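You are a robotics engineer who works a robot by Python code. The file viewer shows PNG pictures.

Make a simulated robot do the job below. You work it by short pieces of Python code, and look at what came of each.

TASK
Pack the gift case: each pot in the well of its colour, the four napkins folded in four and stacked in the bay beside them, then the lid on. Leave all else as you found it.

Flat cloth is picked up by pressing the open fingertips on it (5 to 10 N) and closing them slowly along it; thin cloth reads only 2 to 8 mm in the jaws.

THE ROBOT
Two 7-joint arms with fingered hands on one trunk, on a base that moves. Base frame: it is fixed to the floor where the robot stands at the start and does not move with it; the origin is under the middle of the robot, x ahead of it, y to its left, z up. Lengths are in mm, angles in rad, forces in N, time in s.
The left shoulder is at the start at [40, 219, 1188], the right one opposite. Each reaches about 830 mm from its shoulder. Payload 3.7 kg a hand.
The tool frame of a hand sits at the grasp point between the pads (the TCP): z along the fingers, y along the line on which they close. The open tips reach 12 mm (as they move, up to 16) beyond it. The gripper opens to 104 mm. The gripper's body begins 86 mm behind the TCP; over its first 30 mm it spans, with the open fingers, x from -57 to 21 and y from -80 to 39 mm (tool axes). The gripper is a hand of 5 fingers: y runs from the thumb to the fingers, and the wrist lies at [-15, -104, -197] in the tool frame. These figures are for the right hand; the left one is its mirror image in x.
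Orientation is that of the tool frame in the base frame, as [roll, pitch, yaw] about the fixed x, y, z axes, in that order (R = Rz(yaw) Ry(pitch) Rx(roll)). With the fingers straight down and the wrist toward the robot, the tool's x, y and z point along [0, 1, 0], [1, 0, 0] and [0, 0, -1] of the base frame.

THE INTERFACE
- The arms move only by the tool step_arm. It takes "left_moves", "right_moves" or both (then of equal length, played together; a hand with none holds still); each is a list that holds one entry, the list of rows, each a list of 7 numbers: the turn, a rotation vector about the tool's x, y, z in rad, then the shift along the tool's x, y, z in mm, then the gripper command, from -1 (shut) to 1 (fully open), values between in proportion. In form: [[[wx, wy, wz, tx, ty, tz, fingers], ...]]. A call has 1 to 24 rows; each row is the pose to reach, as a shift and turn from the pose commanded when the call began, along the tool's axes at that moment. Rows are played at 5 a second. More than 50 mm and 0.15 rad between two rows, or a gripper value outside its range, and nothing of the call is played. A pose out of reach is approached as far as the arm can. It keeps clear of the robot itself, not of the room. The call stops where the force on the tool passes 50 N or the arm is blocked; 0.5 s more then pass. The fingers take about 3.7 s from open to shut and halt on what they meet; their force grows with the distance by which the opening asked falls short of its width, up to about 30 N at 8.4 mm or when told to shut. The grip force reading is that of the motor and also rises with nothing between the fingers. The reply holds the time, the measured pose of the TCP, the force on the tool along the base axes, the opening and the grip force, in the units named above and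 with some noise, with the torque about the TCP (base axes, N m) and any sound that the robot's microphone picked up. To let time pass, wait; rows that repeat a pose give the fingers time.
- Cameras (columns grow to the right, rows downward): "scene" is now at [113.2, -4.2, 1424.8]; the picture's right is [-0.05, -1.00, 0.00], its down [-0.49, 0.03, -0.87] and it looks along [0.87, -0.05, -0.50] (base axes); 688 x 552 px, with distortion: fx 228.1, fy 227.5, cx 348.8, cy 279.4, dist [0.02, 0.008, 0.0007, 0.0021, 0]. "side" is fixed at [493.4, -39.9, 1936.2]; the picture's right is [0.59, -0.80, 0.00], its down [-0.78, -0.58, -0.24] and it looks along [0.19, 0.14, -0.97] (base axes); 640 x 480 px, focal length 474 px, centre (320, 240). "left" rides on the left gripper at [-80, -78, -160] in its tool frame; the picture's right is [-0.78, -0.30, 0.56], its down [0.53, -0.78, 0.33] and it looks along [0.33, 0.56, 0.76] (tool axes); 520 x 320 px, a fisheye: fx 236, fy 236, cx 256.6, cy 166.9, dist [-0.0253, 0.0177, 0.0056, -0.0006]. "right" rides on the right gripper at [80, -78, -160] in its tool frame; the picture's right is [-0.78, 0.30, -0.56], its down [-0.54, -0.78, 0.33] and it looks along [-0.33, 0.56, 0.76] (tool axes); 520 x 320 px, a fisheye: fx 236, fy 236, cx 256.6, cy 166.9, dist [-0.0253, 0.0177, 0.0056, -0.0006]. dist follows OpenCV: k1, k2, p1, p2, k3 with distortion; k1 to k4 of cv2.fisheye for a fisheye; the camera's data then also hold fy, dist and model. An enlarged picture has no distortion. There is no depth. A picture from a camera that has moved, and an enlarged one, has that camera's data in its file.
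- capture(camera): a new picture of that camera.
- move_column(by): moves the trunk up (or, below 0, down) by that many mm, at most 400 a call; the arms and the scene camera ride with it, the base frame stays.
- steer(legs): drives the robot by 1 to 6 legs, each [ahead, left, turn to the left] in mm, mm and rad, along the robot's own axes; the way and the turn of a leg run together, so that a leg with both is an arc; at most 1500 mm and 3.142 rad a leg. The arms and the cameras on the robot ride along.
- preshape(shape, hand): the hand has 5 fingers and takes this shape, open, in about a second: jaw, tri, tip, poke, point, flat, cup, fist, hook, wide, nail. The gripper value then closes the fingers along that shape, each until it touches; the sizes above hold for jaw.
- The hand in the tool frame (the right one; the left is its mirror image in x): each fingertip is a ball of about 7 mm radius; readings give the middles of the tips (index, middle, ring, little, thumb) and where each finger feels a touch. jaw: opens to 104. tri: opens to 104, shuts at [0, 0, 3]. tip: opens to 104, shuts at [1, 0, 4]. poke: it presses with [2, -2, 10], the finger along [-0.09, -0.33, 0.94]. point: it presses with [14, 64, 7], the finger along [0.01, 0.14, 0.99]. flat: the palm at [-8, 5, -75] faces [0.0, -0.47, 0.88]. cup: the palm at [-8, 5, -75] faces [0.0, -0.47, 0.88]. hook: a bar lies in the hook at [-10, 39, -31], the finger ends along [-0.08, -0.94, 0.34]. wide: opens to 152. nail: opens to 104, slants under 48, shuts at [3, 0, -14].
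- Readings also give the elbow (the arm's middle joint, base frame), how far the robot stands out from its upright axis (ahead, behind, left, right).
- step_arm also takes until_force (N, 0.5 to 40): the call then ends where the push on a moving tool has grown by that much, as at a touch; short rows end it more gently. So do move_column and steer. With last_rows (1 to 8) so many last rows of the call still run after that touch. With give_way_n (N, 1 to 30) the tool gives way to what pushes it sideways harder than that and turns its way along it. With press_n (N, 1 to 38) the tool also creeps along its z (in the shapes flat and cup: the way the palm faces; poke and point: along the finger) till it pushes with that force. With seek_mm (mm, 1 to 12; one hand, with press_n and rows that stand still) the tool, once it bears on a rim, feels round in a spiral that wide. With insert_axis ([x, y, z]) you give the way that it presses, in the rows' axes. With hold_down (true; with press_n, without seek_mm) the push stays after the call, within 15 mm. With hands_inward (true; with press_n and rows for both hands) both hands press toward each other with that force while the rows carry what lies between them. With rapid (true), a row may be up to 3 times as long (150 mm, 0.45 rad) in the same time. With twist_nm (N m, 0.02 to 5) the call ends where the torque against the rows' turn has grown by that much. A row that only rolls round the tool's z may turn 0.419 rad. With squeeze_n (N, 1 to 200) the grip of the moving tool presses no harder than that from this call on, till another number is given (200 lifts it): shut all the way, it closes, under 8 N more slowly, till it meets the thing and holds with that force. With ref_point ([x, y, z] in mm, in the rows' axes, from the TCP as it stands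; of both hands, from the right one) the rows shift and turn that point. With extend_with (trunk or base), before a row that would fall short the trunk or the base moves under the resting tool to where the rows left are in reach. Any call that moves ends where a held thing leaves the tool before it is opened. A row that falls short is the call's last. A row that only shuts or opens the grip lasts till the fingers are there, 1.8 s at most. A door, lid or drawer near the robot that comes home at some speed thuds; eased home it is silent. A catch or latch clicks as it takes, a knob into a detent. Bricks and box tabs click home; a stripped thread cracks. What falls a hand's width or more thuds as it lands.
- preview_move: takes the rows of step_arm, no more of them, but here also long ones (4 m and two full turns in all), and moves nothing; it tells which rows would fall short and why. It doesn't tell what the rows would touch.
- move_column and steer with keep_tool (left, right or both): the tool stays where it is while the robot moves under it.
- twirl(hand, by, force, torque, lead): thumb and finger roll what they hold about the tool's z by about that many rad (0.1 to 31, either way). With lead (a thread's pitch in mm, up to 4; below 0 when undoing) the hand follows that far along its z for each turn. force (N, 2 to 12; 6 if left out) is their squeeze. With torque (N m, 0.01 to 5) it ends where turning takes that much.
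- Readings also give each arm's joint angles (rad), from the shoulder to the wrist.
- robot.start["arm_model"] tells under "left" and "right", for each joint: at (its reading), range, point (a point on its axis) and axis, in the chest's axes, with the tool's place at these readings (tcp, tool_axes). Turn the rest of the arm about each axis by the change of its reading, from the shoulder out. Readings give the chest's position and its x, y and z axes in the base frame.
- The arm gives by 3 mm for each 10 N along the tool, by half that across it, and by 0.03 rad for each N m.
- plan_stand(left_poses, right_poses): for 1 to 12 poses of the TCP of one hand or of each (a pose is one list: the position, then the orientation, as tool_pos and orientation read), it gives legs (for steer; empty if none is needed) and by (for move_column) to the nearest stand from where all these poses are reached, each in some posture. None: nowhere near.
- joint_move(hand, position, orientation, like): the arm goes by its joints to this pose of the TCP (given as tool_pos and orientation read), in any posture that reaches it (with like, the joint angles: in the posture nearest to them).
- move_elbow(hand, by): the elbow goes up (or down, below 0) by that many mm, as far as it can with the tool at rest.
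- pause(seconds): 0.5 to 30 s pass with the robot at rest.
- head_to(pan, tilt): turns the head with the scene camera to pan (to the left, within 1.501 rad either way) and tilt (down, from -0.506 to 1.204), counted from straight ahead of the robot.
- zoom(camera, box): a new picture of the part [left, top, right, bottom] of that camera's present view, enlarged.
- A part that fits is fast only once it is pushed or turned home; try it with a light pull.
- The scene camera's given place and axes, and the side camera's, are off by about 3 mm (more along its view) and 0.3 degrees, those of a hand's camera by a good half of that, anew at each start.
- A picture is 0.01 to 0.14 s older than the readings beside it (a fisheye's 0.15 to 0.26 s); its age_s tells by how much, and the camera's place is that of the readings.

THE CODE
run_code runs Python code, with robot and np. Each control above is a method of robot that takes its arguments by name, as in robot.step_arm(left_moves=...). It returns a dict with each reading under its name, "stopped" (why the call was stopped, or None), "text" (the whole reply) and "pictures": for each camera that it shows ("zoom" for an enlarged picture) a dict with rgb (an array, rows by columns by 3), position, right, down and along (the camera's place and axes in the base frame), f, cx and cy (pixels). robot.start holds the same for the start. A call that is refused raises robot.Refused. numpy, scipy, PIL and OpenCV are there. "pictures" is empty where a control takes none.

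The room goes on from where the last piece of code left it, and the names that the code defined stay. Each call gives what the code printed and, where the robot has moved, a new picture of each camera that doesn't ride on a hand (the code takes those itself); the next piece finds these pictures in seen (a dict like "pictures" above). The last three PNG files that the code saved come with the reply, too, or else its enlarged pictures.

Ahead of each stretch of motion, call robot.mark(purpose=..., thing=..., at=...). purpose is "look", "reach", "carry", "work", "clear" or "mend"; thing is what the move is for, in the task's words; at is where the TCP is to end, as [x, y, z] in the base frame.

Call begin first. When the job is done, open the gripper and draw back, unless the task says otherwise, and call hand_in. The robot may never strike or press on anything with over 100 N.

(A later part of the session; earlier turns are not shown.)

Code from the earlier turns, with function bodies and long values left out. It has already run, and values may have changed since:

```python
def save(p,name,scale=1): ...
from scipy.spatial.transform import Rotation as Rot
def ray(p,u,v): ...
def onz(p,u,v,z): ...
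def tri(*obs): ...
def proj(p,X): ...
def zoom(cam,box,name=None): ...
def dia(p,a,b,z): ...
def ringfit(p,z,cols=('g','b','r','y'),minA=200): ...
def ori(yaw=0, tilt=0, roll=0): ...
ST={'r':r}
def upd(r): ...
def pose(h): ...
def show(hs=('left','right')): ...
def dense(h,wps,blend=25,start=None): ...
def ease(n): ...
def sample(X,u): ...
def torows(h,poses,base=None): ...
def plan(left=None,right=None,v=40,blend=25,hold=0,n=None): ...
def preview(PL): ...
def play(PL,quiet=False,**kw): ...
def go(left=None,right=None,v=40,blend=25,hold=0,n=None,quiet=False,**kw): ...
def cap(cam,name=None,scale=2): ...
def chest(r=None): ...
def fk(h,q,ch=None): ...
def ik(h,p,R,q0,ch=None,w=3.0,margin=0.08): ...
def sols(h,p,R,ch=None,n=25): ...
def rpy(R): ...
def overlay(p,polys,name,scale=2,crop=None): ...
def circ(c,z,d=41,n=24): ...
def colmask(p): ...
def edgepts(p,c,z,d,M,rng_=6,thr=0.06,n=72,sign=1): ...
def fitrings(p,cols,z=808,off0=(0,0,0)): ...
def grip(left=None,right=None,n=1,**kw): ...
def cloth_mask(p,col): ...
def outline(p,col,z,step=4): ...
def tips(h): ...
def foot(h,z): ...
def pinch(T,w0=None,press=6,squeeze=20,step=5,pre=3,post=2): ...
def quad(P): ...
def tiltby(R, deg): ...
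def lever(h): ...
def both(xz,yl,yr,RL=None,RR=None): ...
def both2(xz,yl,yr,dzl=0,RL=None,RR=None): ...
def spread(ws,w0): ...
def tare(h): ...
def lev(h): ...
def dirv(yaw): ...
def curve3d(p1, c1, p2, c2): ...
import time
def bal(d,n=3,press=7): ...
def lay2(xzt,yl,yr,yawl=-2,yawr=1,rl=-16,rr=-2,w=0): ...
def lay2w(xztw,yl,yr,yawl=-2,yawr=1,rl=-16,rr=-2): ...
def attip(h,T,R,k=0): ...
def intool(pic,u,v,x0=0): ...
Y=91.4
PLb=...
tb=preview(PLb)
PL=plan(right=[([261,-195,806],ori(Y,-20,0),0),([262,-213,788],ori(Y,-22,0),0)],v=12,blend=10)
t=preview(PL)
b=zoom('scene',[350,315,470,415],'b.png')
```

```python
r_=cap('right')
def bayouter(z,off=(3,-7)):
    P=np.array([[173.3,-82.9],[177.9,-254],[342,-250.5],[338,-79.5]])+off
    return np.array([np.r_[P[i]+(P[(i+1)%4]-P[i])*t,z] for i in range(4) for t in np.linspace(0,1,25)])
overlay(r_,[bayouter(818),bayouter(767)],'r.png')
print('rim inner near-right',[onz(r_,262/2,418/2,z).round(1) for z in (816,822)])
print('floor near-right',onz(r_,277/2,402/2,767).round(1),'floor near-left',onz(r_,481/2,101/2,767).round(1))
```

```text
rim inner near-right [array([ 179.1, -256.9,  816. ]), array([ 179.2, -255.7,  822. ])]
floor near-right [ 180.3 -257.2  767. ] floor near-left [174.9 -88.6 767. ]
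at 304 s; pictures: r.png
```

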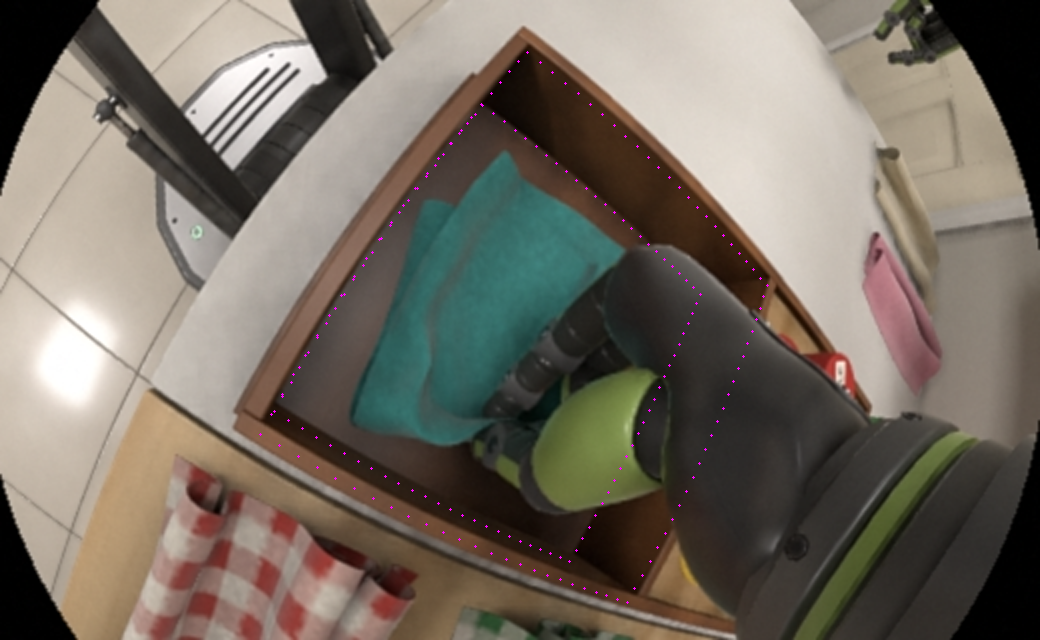

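```python
robot.mark(purpose='clear',thing='teal napkin',at=[262,-222,870])
rows=[(-213,788,-18,0),(-212.5,788,-13,0),(-212,788,-9,0),(-212,788,-8,14),(-213,790,-9,14),(-216,794,-11,14),(-220,800,-13,14),(-225,808,-15,14),(-228,820,-16,14),(-228,838,-16,14),(-226,858,-16,14),(-224,870,-16,14)]
PL={'right':[(np.array([262,y,z],float),ori(Y,t,0),w) for y,z,t,w in rows]}
t=preview(PL); print(t.split('\n')[0],len(PL['right']))
if 'every row' in t: play(PL,until_force=5)
time.sleep(.4); r_=cap('right','r.png')
b=zoom('scene',[350,315,470,415],'b.png'); s=zoom('side',[250,410,345,480],'s.png')
```

```text
every row is in reach 12
t 308.5 stopped None {}
  right [ 261.6 -223.6  869.8] yaw 91.5 z-axis [0.009, -0.279, -0.96] F [0.0, -0.2, -0.1] w 14.8 gf 0.1 elb [118.8, -516.0, 1107.1] {}
  >> ["right joints allow a turn about the tool's z of: [0.349, -3.84]"]
at 308 s; pictures: scene, side, r.png, b.png, s.png
```

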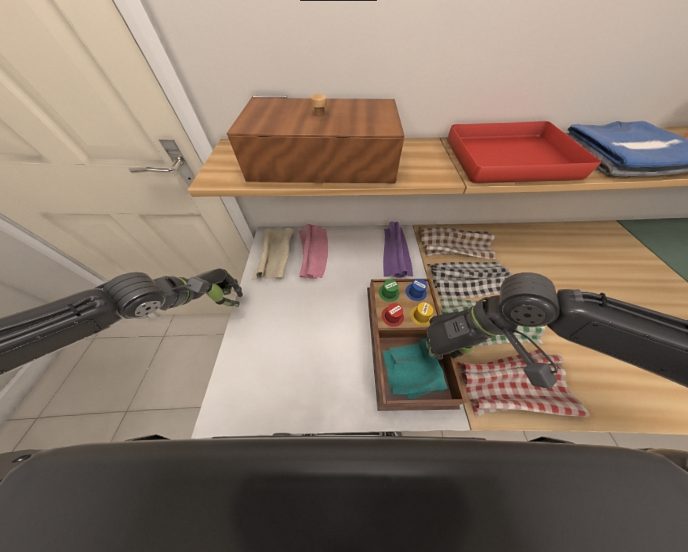

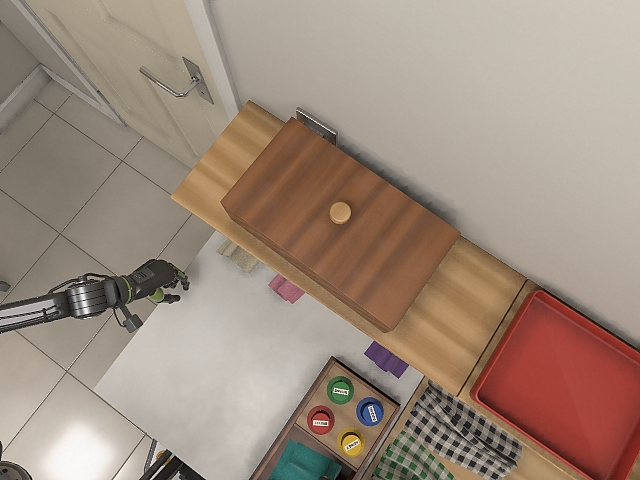

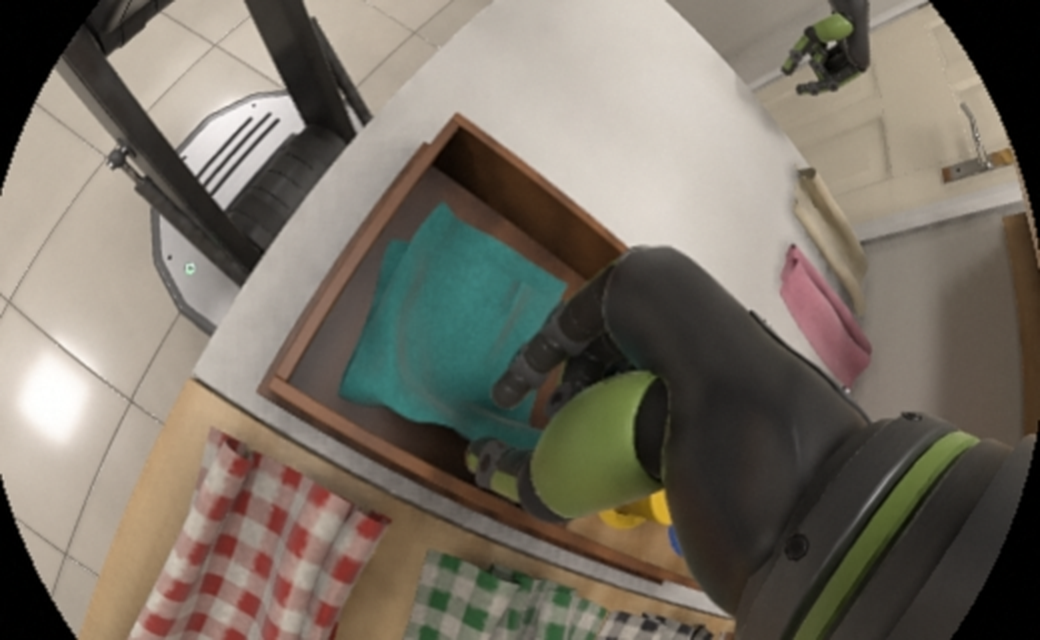

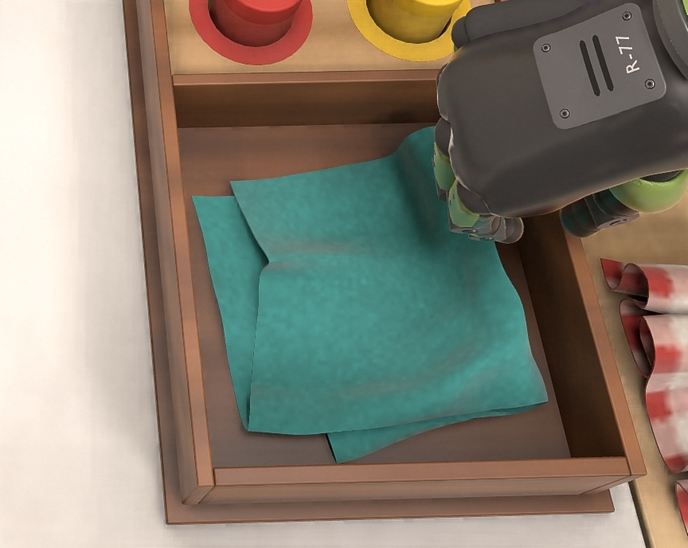

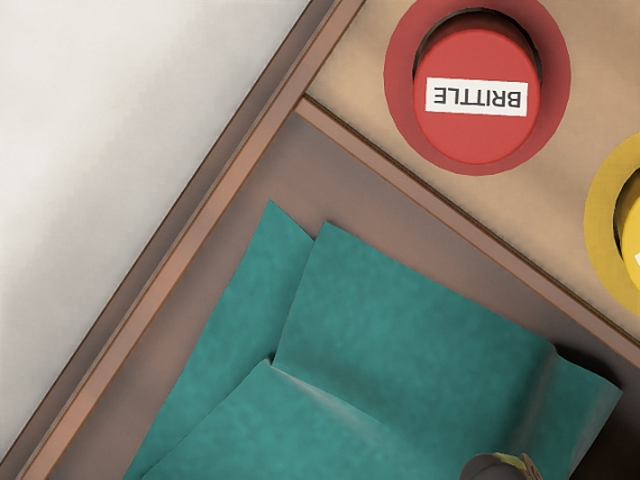

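```python
zp=zoom('scene',[245,215,340,291],'zp.png')
lz=zoom('left',[190,10,390,170],'lz.png')
zq=zoom('scene',[360,215,440,291],'zq.png')
```

```text
at 308 s; pictures: zp.png, lz.png, zq.png
```

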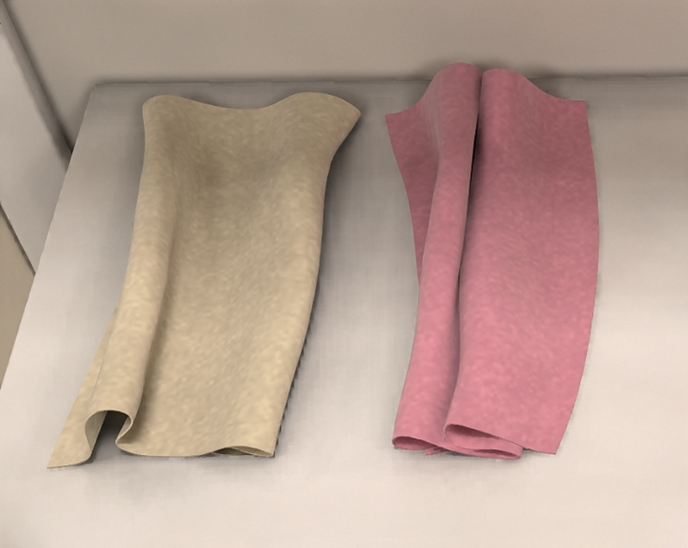

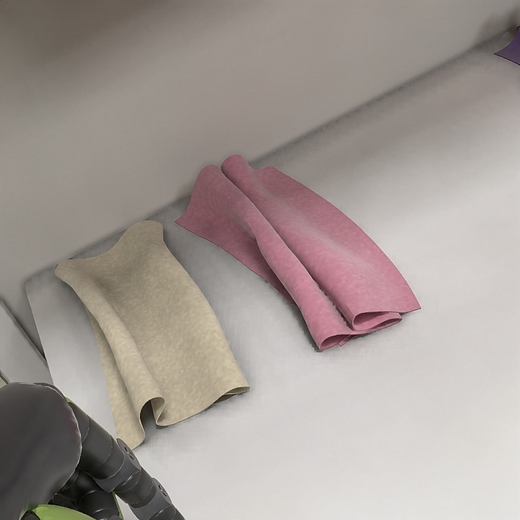

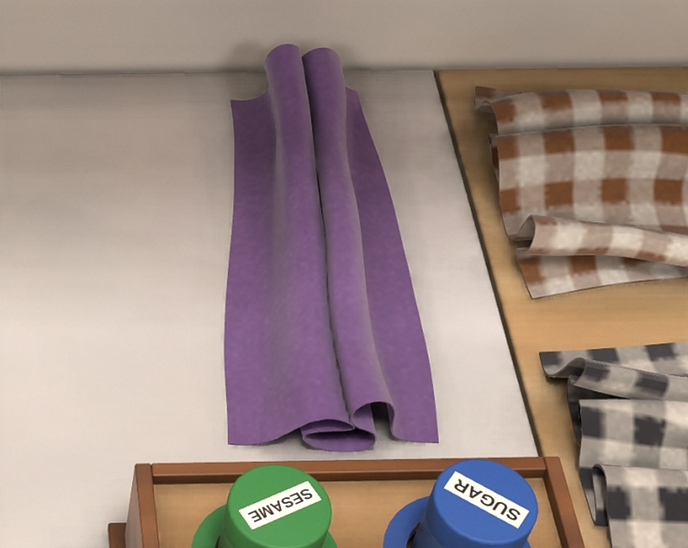

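```python
z1=zoom('scene',[296,262,332,291],'z1.png')
z2=zoom('left',[318,72,382,122],'z2.png')
z3=zoom('left',[228,110,312,170],'z3.png')
```

```text
at 308 s; pictures: z1.png, z2.png, z3.png
```

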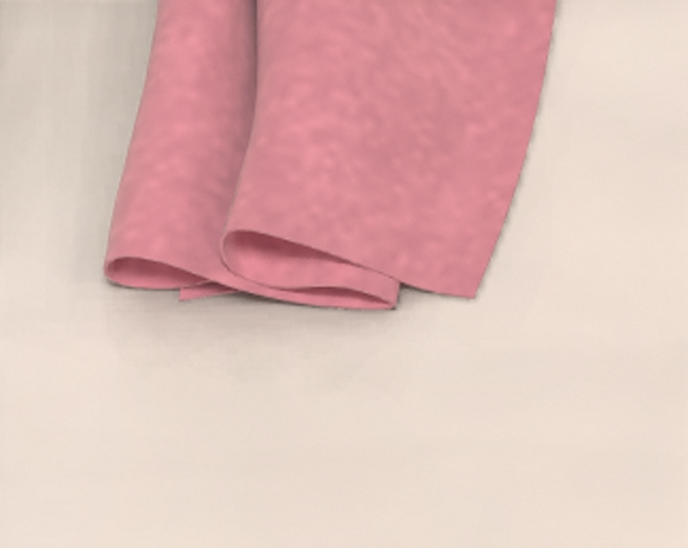

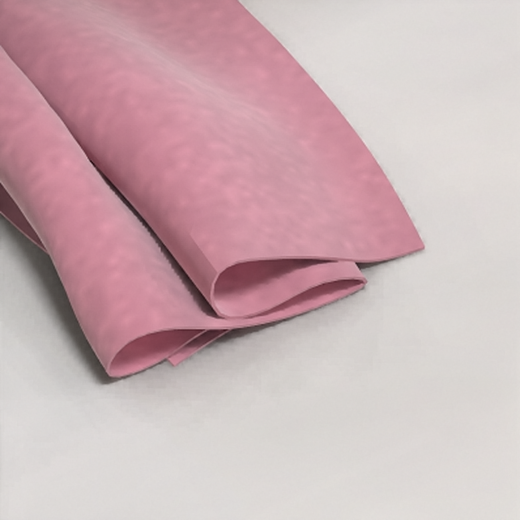

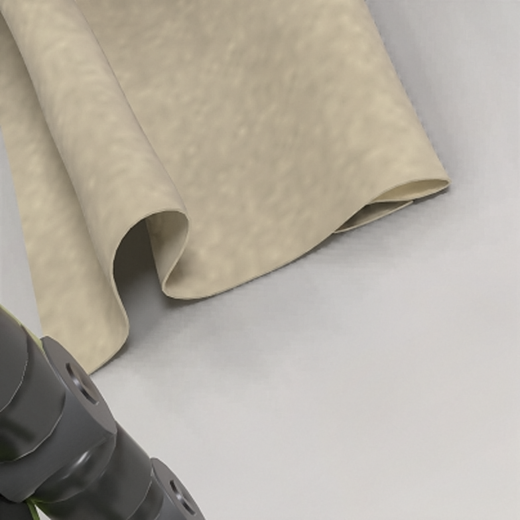

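```python
for k,v in dict(nr=(557,454),re1=(570,415),re2=(583,370),fr=(587,101),fl=(386,115),nlfold=(393,446)).items(): print(k,onz(zp,*v,755).round(1))
print('left cam nr',onz(z2,424,250,760).round(1),'fold',onz(z2,366,283,761).round(1))
robot.mark(purpose='reach',thing='pink napkin',at=[585,99,772])
Rp=ori(0,0,-10)
PL=plan(left=[([540,150,835],ori(0,0,-12),14),([585,99,806],Rp,14),([585,99,776],Rp,14)],v=38,blend=20)
t=preview(PL); print(t,len(PL['left']))
PL2=plan(left=[([540,150,835],ori(0,0,-12),14),([585,99,806],Rp,14),([585,99,772],Rp,14),([400,96,772],Rp,14),([222,94,772],Rp,14)],v=38,blend=5)
print(preview(PL2))
```

```text
nr [554.2  92.6 755. ]
re1 [577.6  87.9 755. ]
re2 [605.7  83.3 755. ]
fr [800.8  92.8 755. ]
fl [789.  204.9 755. ]
nlfold [558.8 171.6 755. ]
left cam nr [552.8  97.8 760. ] fold [550.3 113.1 761. ]
every row is in reach
left fingertips at the last pose, as now bent (base frame): [[600.0, 98.0, 773.0], [581.0, 115.0, 822.0], [578.0, 134.0, 827.0], [577.0, 146.0, 831.0], [570.0, 99.0, 774.0]] 10
every row is in reach
left fingertips at the last pose, as now bent (base frame): [[237.0, 94.0, 767.0], [218.0, 111.0, 816.0], [215.0, 130.0, 822.0], [214.0, 142.0, 826.0], [207.0, 95.0, 768.0]]
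at 308 s; pictures: scene, side
```

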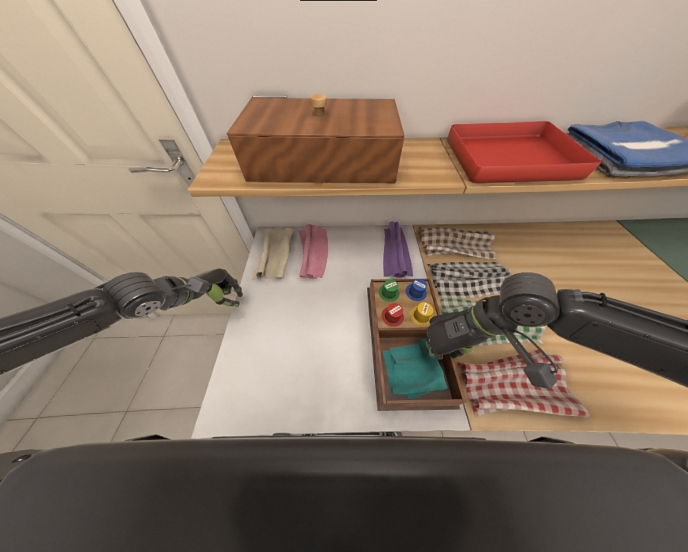

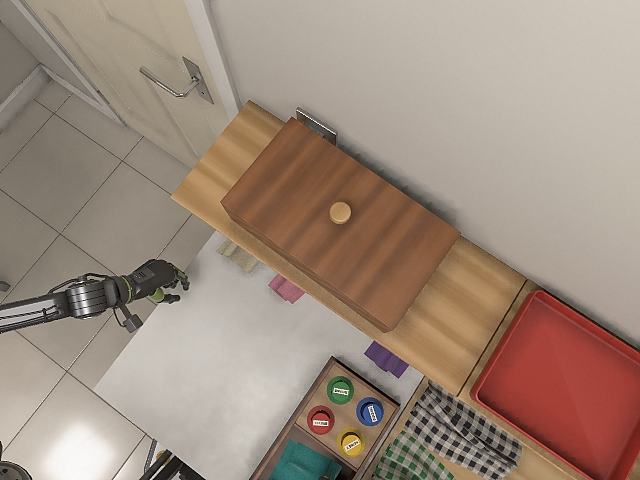

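```python
PL=plan(left=[([535,152,832],ori(0,0,-12),14),([585,103,804],Rp,14),([585,103,776],Rp,14)],v=38,blend=20)
play(PL)
time.sleep(.3); l=cap('left'); overlay(l,[foot('left',760)],'l.png')
```

```text
t 311.4 stopped None {}
  left [585.3 103.4 776.3] yaw -0.2 z-axis [0.003, -0.172, -0.985] F [-0.1, -0.1, -0.1] w 14.2 gf 0.1 elb [253.1, 341.1, 988.2] {}
  >> ["left joints allow a turn about the tool's z of: [1.571, -1.745]"]
at 311 s; pictures: scene, side, l.png
```

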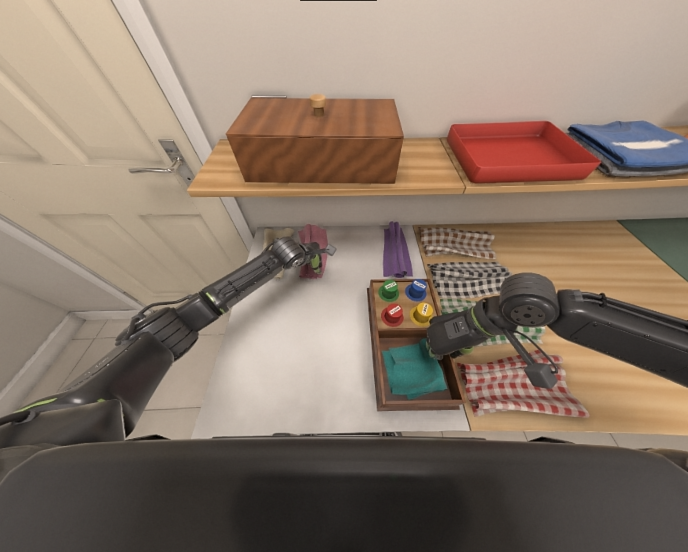

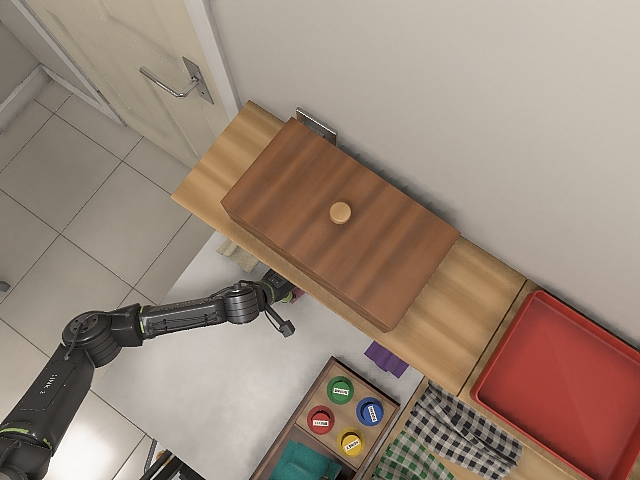

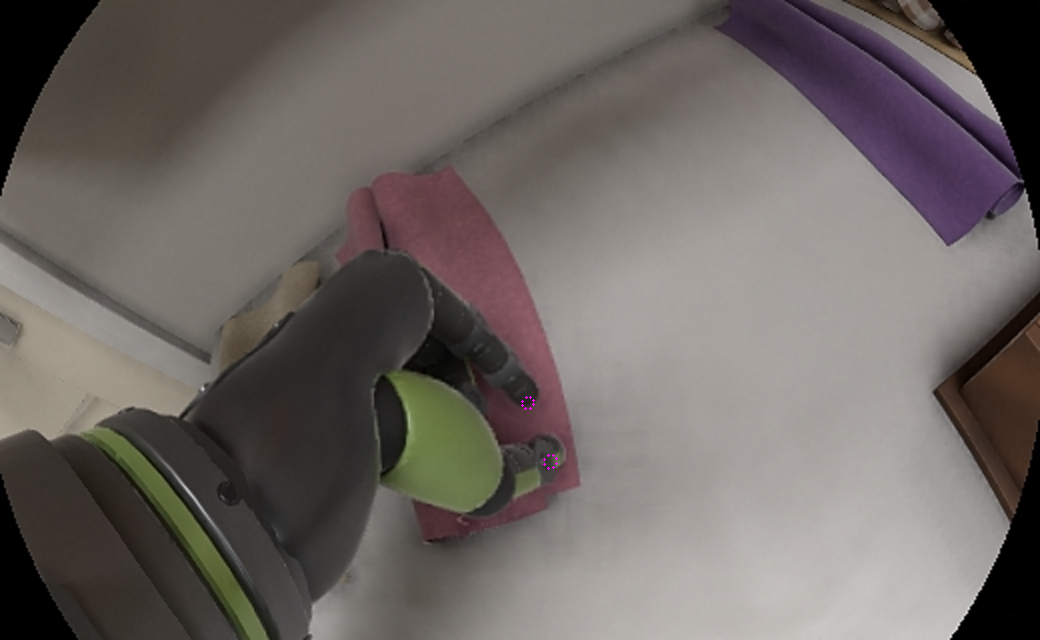

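```python
robot.mark(purpose='carry',thing='pink napkin',at=[225,95,772])
def trap(n,k=3):
    v=np.minimum(np.minimum(np.arange(1,n+1),np.arange(n,0,-1)),k).astype(float); return np.cumsum(v)/v.sum()
p0=np.array([585.3,103.4,771.]); p1=np.array([225,96,770.5])
PL={'left':[(p0+[0,0,2],Rp,14),(p0,Rp,14),(p0,Rp,14)]+[(p0+(p1-p0)*u,Rp,14) for u in trap(21)]}
play(PL,press_n=5)
a=zoom('scene',[240,280,380,392],'a.png'); time.sleep(.3); l=cap('left','l.png')
s=zoom('side',[150,290,330,425],'s.png')
```

```text
t 316.6 stopped None {}
  left [225.5  94.6 769.1] yaw -0.1 z-axis [0.006, -0.177, -0.984] F [1.1, -0.2, 4.8] w 7.8 gf 0.9 elb [36.2, 426.1, 948.1] {}
  >> ["left joints allow a turn about the tool's z of: [1.745, -1.222]"]
at 317 s; pictures: scene, side, a.png, l.png, s.png
```

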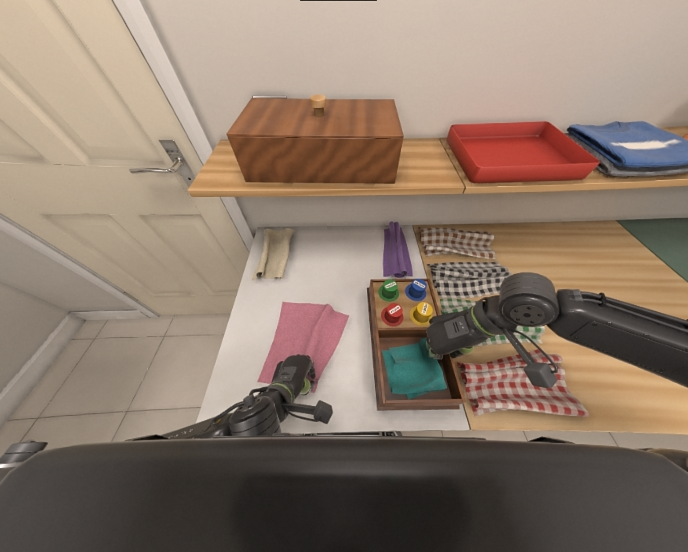

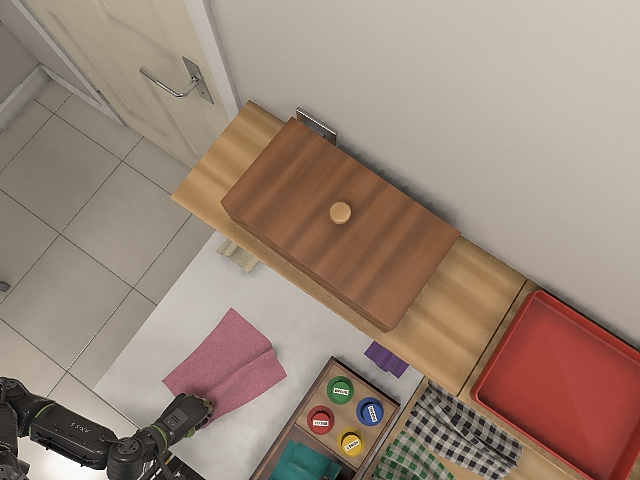

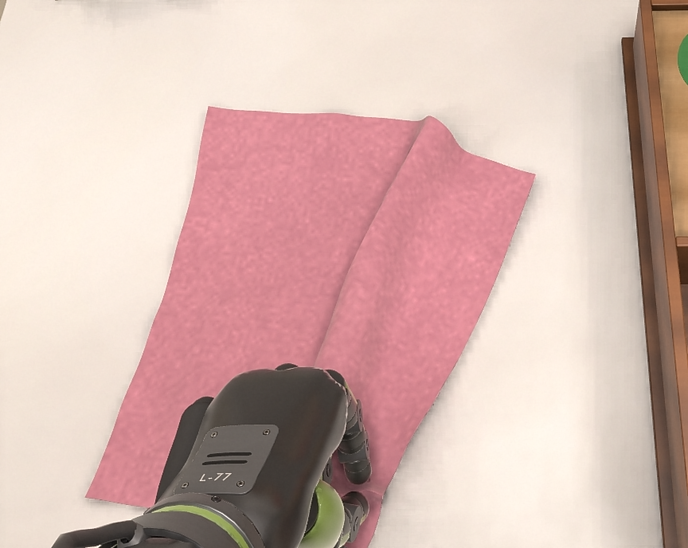

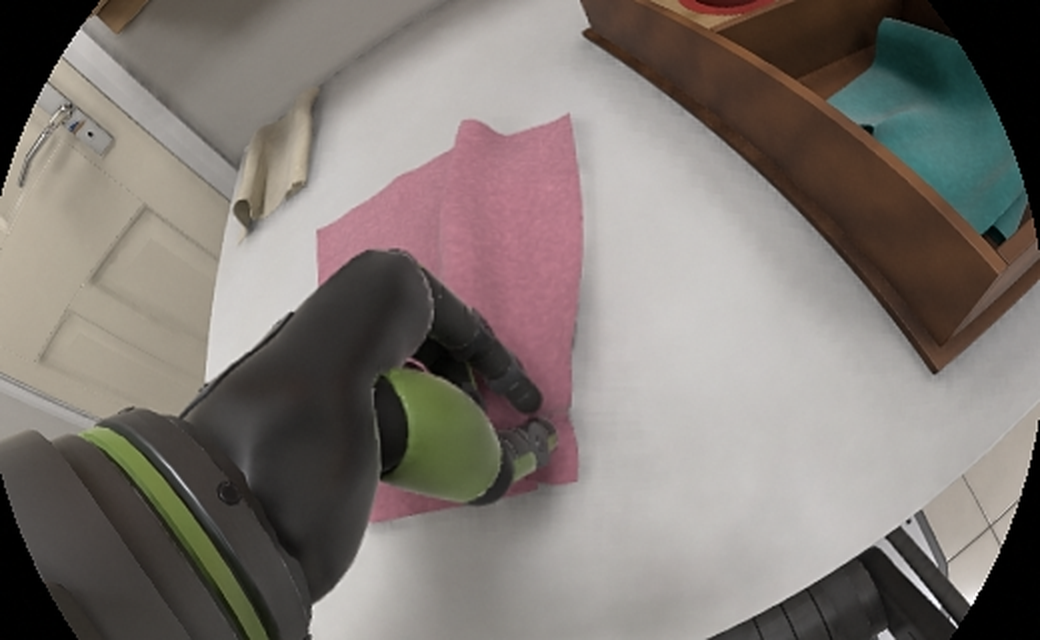

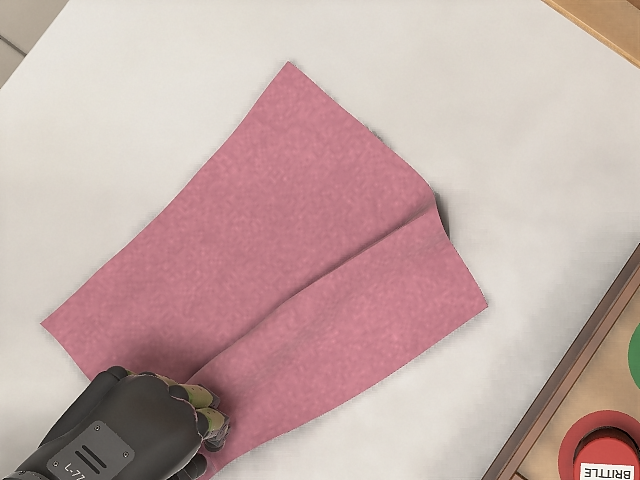

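```python
nr=onz(l,577/2,481/2,760)-[2,1,5]
C=dict(fl=onz(a,208,106,755),fr=onz(a,535,174,755),nl=onz(a,85,497,755),nr=nr)
for k,v in C.items(): print(k,v.round(1))
P=outline(a,'pink',755,step=3)
def midedge(P,A,B):
    m=(A+B)/2; e=(B-A)[:2]; L=np.linalg.norm(e); e/=L; n=np.array([-e[1],e[0]])
    s=(P[:,:2]-m[:2])@e; t=(P[:,:2]-m[:2])@n; k=(abs(s)<35)&(abs(t)<18)
    c=np.polyfit(s[k],t[k],1); q=m[:2]+n*c[1]; ang=np.degrees(np.arctan2(e[1],e[0])+np.arctan(c[0]))
    return q,ang,L
print(midedge(P,C['nl'],C['fl']),midedge(P,C['nr'],C['fr']))
print('fr by left cam',onz(l,570/2,114/2,760).round(1),'fl',onz(l,317/2,230/2,760).round(1))
```

```text
fl [461.  213.1 755. ]
fr [412.1  -0.6 755. ]
nl [222.8 237.4 755. ]
nr [193.2  83.5 755. ]
(array([341.07, 217.13]), np.float64(-5.867433516825244), np.float64(239.4201564619797)) (array([302.43,  40.83]), np.float64(-25.528648741083344), np.float64(234.54548627137248))
fr by left cam [403.7  -0.1 760. ] fl [453.6 208.4 760. ]
at 317 s; pictures: none, as the robot has not moved
```

```python
robot.mark(purpose='reach',thing='pink napkin',at=[341,196,776])
RL=tiltby(ori(-5.9,0,-20),0.0); RR=tiltby(ori(-23,0,14),0.3)
p0,R0=pose('left')
PL=plan(left=[(p0+[0,0,26],R0,14),([290,160,822],ori(-3,0,-17),40),([341,196,812],RL,50),([341,196,783],RL,50)],
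        right=[([272,-140,885],ori(55,-10,3),30),([303,0,862],ori(-8,-2,10),50),([312.2,52.7,822],RR,50),([312.2,52.7,780],RR,50)],v=42,blend=22)
t=preview(PL); print(t.split('\n')[0],len(PL['left']))
def camgap(PL):
    return np.round([np.linalg.norm((a[0]+a[1]@[-80,-78,-160])-(b[0]+b[1]@[80,-78,-160])) for a,b in zip(PL['left'],PL['right'])])
print(camgap(PL))
if 'every row' in t and camgap(PL).min()>66: play(PL)
time.sleep(.3); l=cap('left'); r_=cap('right')
overlay(l,[foot('left',760)],'l.png'); overlay(r_,[foot('right',760)],'r.png')
a=zoom('scene',[240,280,380,392],'a.png')
```

```text
every row is in reach 18
[312. 293. 271. 256. 243. 230. 215. 201. 187. 173. 160. 147. 135. 123.  99.  71.  65.  65.]
at 317 s; pictures: scene, side, l.png, r.png, a.png
```

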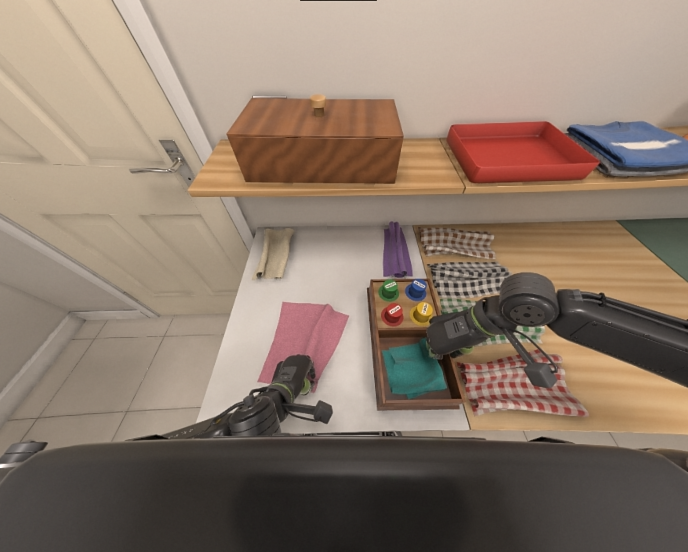

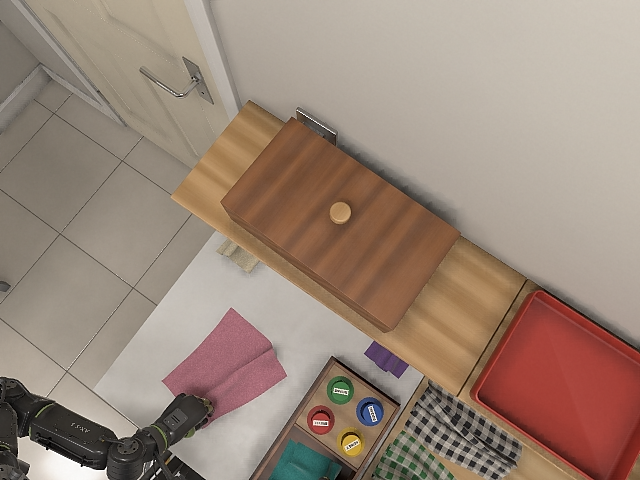

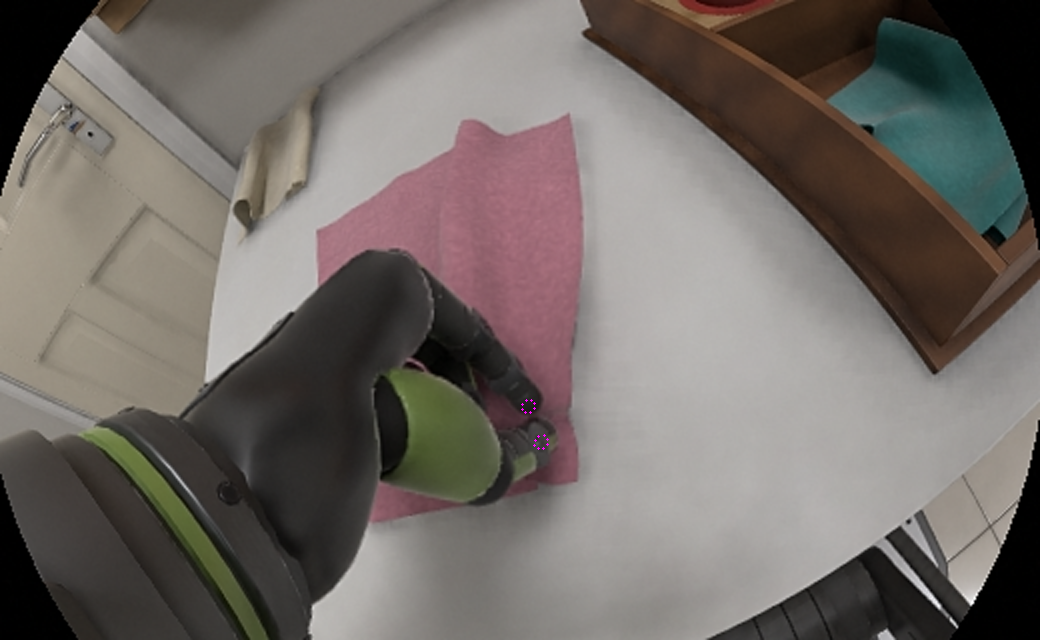

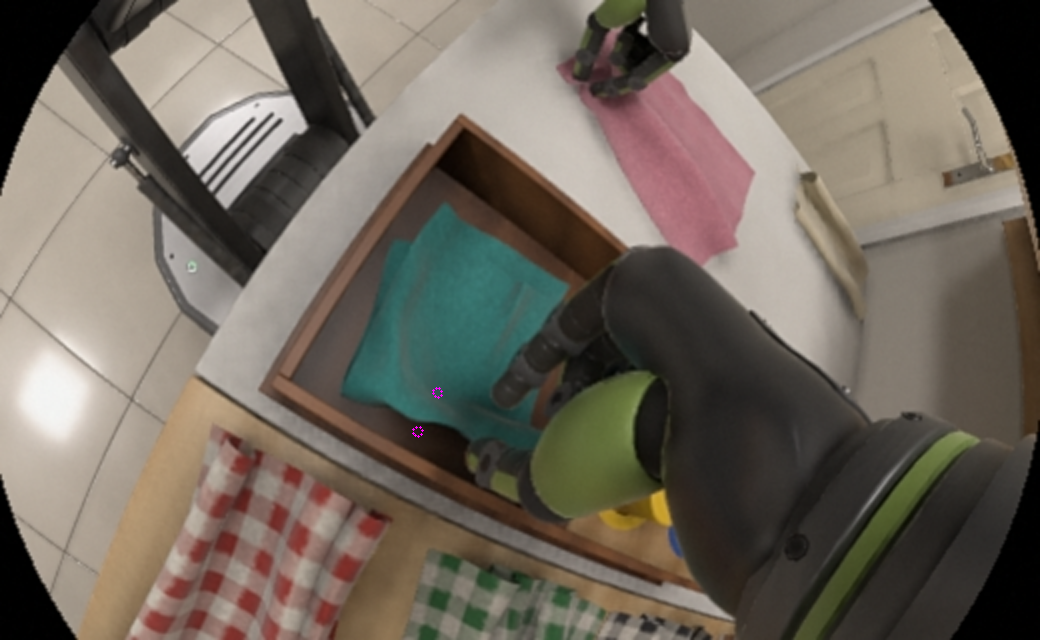

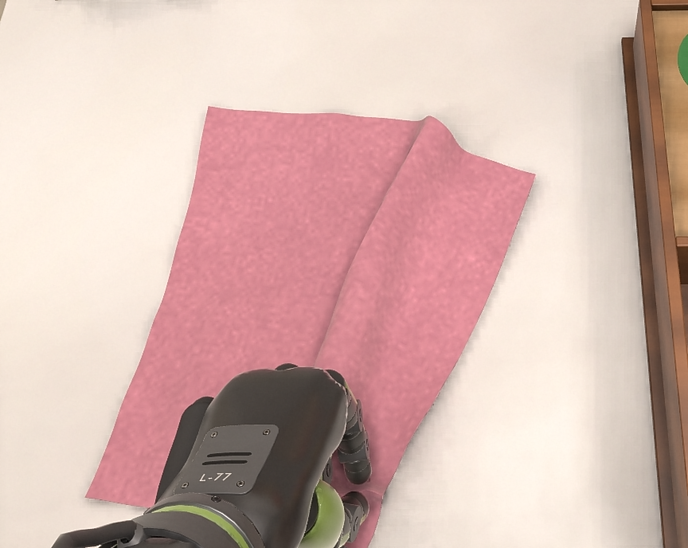

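```python
RR=tiltby(ori(-23,0,17),0.3)
PL=plan(left=[(p0+[0,0,26],R0,20),([290,160,822],ori(-3,0,-17),40),([341,196,812],RL,50),([341,196,782],RL,50)],
        right=[([272,-140,885],ori(55,-10,3),30),([303,0,862],ori(-8,-2,12),50),([312.2,52.7,822],RR,50),([312.2,52.7,779],RR,50)],v=42,blend=22)
t=preview(PL); print(t.split('\n')[0],len(PL['left']),camgap(PL).min())
if 'every row' in t and camgap(PL).min()>66: play(PL)
time.sleep(.3); l=cap('left'); r_=cap('right')
overlay(l,[foot('left',760)],'l.png'); overlay(r_,[foot('right',760)],'r.png')
a=zoom('scene',[240,280,380,392],'a.png')
```

```text
every row is in reach 18 74.0
t 321.3 stopped None {}
  left [340.1 195.9 777.6] yaw -5.5 z-axis [-0.043, -0.338, -0.94] F [-0.1, -0.1, -0.2] w 48.4 gf 0.1 elb [74.0, 504.8, 1054.0] {}
  right [313.9  53.7 778.7] yaw -23.2 z-axis [0.117, 0.268, -0.956] F [-2.0, 0.6, 0.2] w 48.7 gf 0.0 elb [142.1, -253.2, 890.0] {}
  >> ["left joints allow a turn about the tool's z of: [0.349, -2.094]", "right joints allow a turn about the tool's z of: [0.524, -6.283]"]
at 321 s; pictures: scene, side, l.png, r.png, a.png
```

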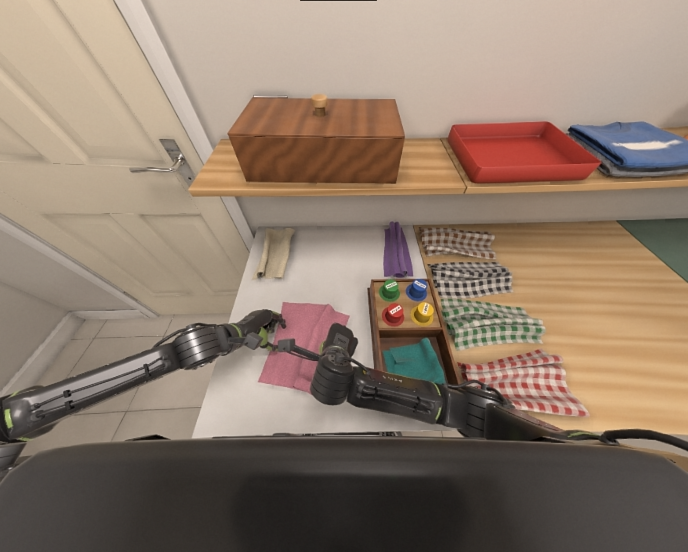

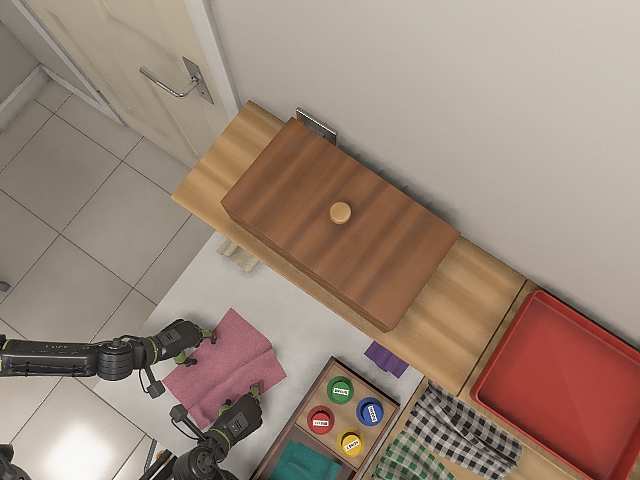

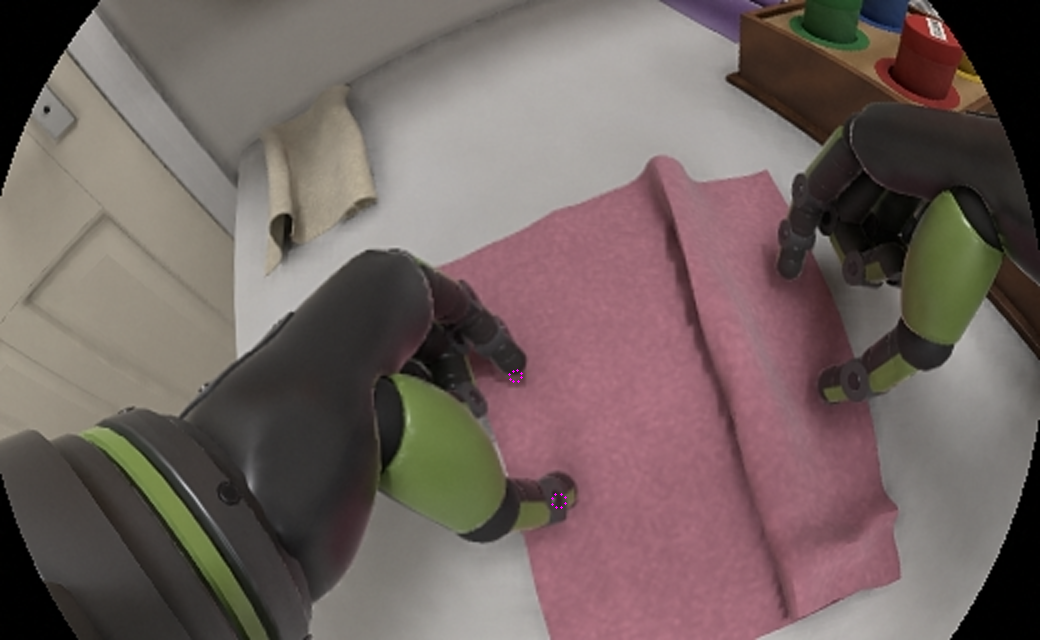

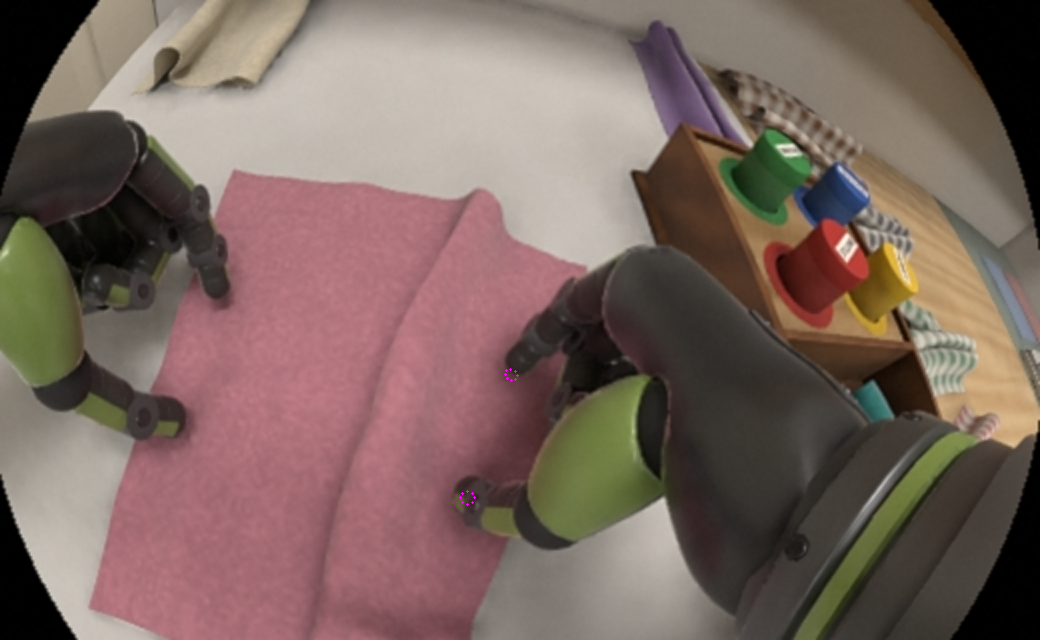

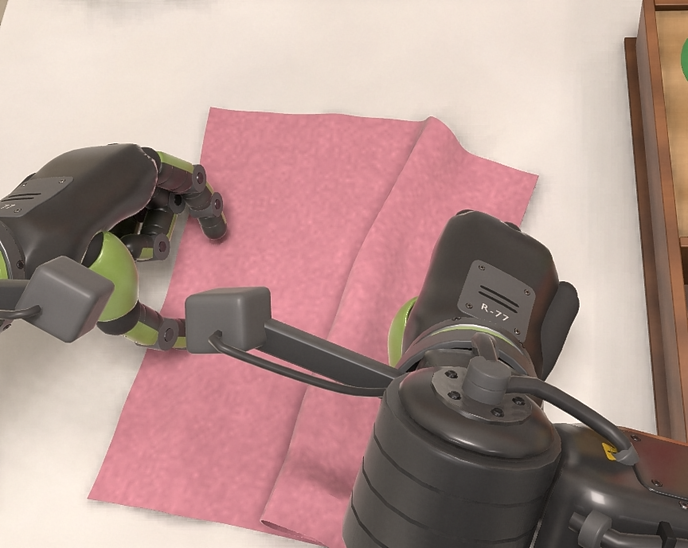

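```python
def centred(pic,cn,cf,thumb,index,zt,sc=2):
    A=onz(pic,cn[0]/sc,cn[1]/sc,760); B=onz(pic,cf[0]/sc,cf[1]/sc,760); T=onz(pic,thumb[0]/sc,thumb[1]/sc,zt[1]); I=onz(pic,index[0]/sc,index[1]/sc,zt[0])
    e=(B-A)[:2]; L=np.linalg.norm(e); e/=L; m=(T+I)[:2]/2
    print('near',A.round(1),'far',B.round(1),'L',round(L,1),'tips',T.round(1),I.round(1),'centre off along edge',round((m-(A+B)[:2]/2)@e,1))
tl=tips('left')[[0,4]]; tr=tips('right')[[0,4]]; print(tl.round(1),tr.round(1))
centred(r_,(90,607),(234,171),(170,417),(215,284),tl[:,2])
centred(l,(900,577),(767,171),(832,385),(790,265),tr[:,2])
```

```text
[[371.1 191.3 773.1]
 [307.9 198.4 775. ]] [[343.7  42.  774.9]
 [285.1  66.5 776. ]]
near [225.4 229.  760. ] far [460.8 203.1 760. ] L 236.8 tips [307.1 191.8 775. ] [372.  185.4 773.1] centre off along edge -0.6
near [198.1  88.  760. ] far [411.7  -0.4 760. ] L 231.1 tips [285.7  75.1 776. ] [344.   50.2 774.9] centre off along edge 2.0
at 321 s; pictures: none, as the robot has not moved
```

```python
robot.mark(purpose='work',thing='pink napkin',at=[322.5,21,771])
tare('left'); tare('right')
pl0=np.array([341.3,195.9,768.6]); pr0=np.array([309.2,55.7,769.2])
pl1=np.array([343.,222,768.6]); pr1=pl1+202*np.array([-np.sin(np.radians(5.9)),-np.cos(np.radians(5.9)),0]); pr1[2]=769.2
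Rl_=pose('left')[1]; Rr_=pose('right')[1]
def yawby(R,deg): return Rot.from_euler('z',deg,degrees=True).as_matrix()@R
U=trap(8,3)
PL={'left':[(pl0+[0,0,7],Rl_,50),(pl0+[0,0,3],Rl_,50),(pl0,Rl_,50),(pl0,Rl_,50)]+[(pl0+(pl1-pl0)*u,Rl_,50) for u in U],
    'right':[(pr0+[0,0,8],Rr_,50),(pr0+[0,0,3],Rr_,50),(pr0,Rr_,50),(pr0,Rr_,50)]+[(pr0+(pr1-pr0)*u,yawby(Rr_,17.3*u),50) for u in U]}
t=preview(PL); print(t.split('\n')[0],camgap(PL).min())
if 'every row' in t: play(PL,press_n=7)
print(lev('left'),lev('right'))
for h in ('left','right'): print(h,np.array(ST['r'][h+'_fingertips'])[[0,4]].tolist())
time.sleep(.3); l=cap('left','l.png'); r_=cap('right','r.png')
a=zoom('scene',[240,280,380,392],'a.png')
```

```text
every row is in reach 70.0
t 324.2 stopped None {}
  left [343.6 216.5 770.4] yaw -5.7 z-axis [-0.035, -0.351, -0.936] F [-0.2, -4.0, 12.0] w 50.8 gf 0.0 elb [70.0, 511.1, 1067.1] {'left_touch': [[6.2, 33.8, 10.5], None, None, None, [4.1, -34.8, 11.1]]}
  right [321.2  24.9 771.3] yaw -6.1 z-axis [0.039, 0.297, -0.954] F [-2.8, 3.0, 10.2] w 50.5 gf 0.0 elb [154.1, -322.0, 910.9] {'right_touch': [[-5.7, 34.5, 10.2], None, None, None, [-5.2, -35.5, 11.0]]}
  >> ["left joints allow a turn about the tool's z of: [0.349, -2.269]", "right joints allow a turn about the tool's z of: [0.873, -6.283]"]
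(10.0, -17.1) (8.7, -19.8)
left [[0.2, 32.1, 3.2], [-1.2, -32.6, 3.0]]
right [[-1.1, 32.3, 4.0], [1.2, -32.0, 2.3]]
at 325 s; pictures: scene, side, l.png, r.png, a.png
```

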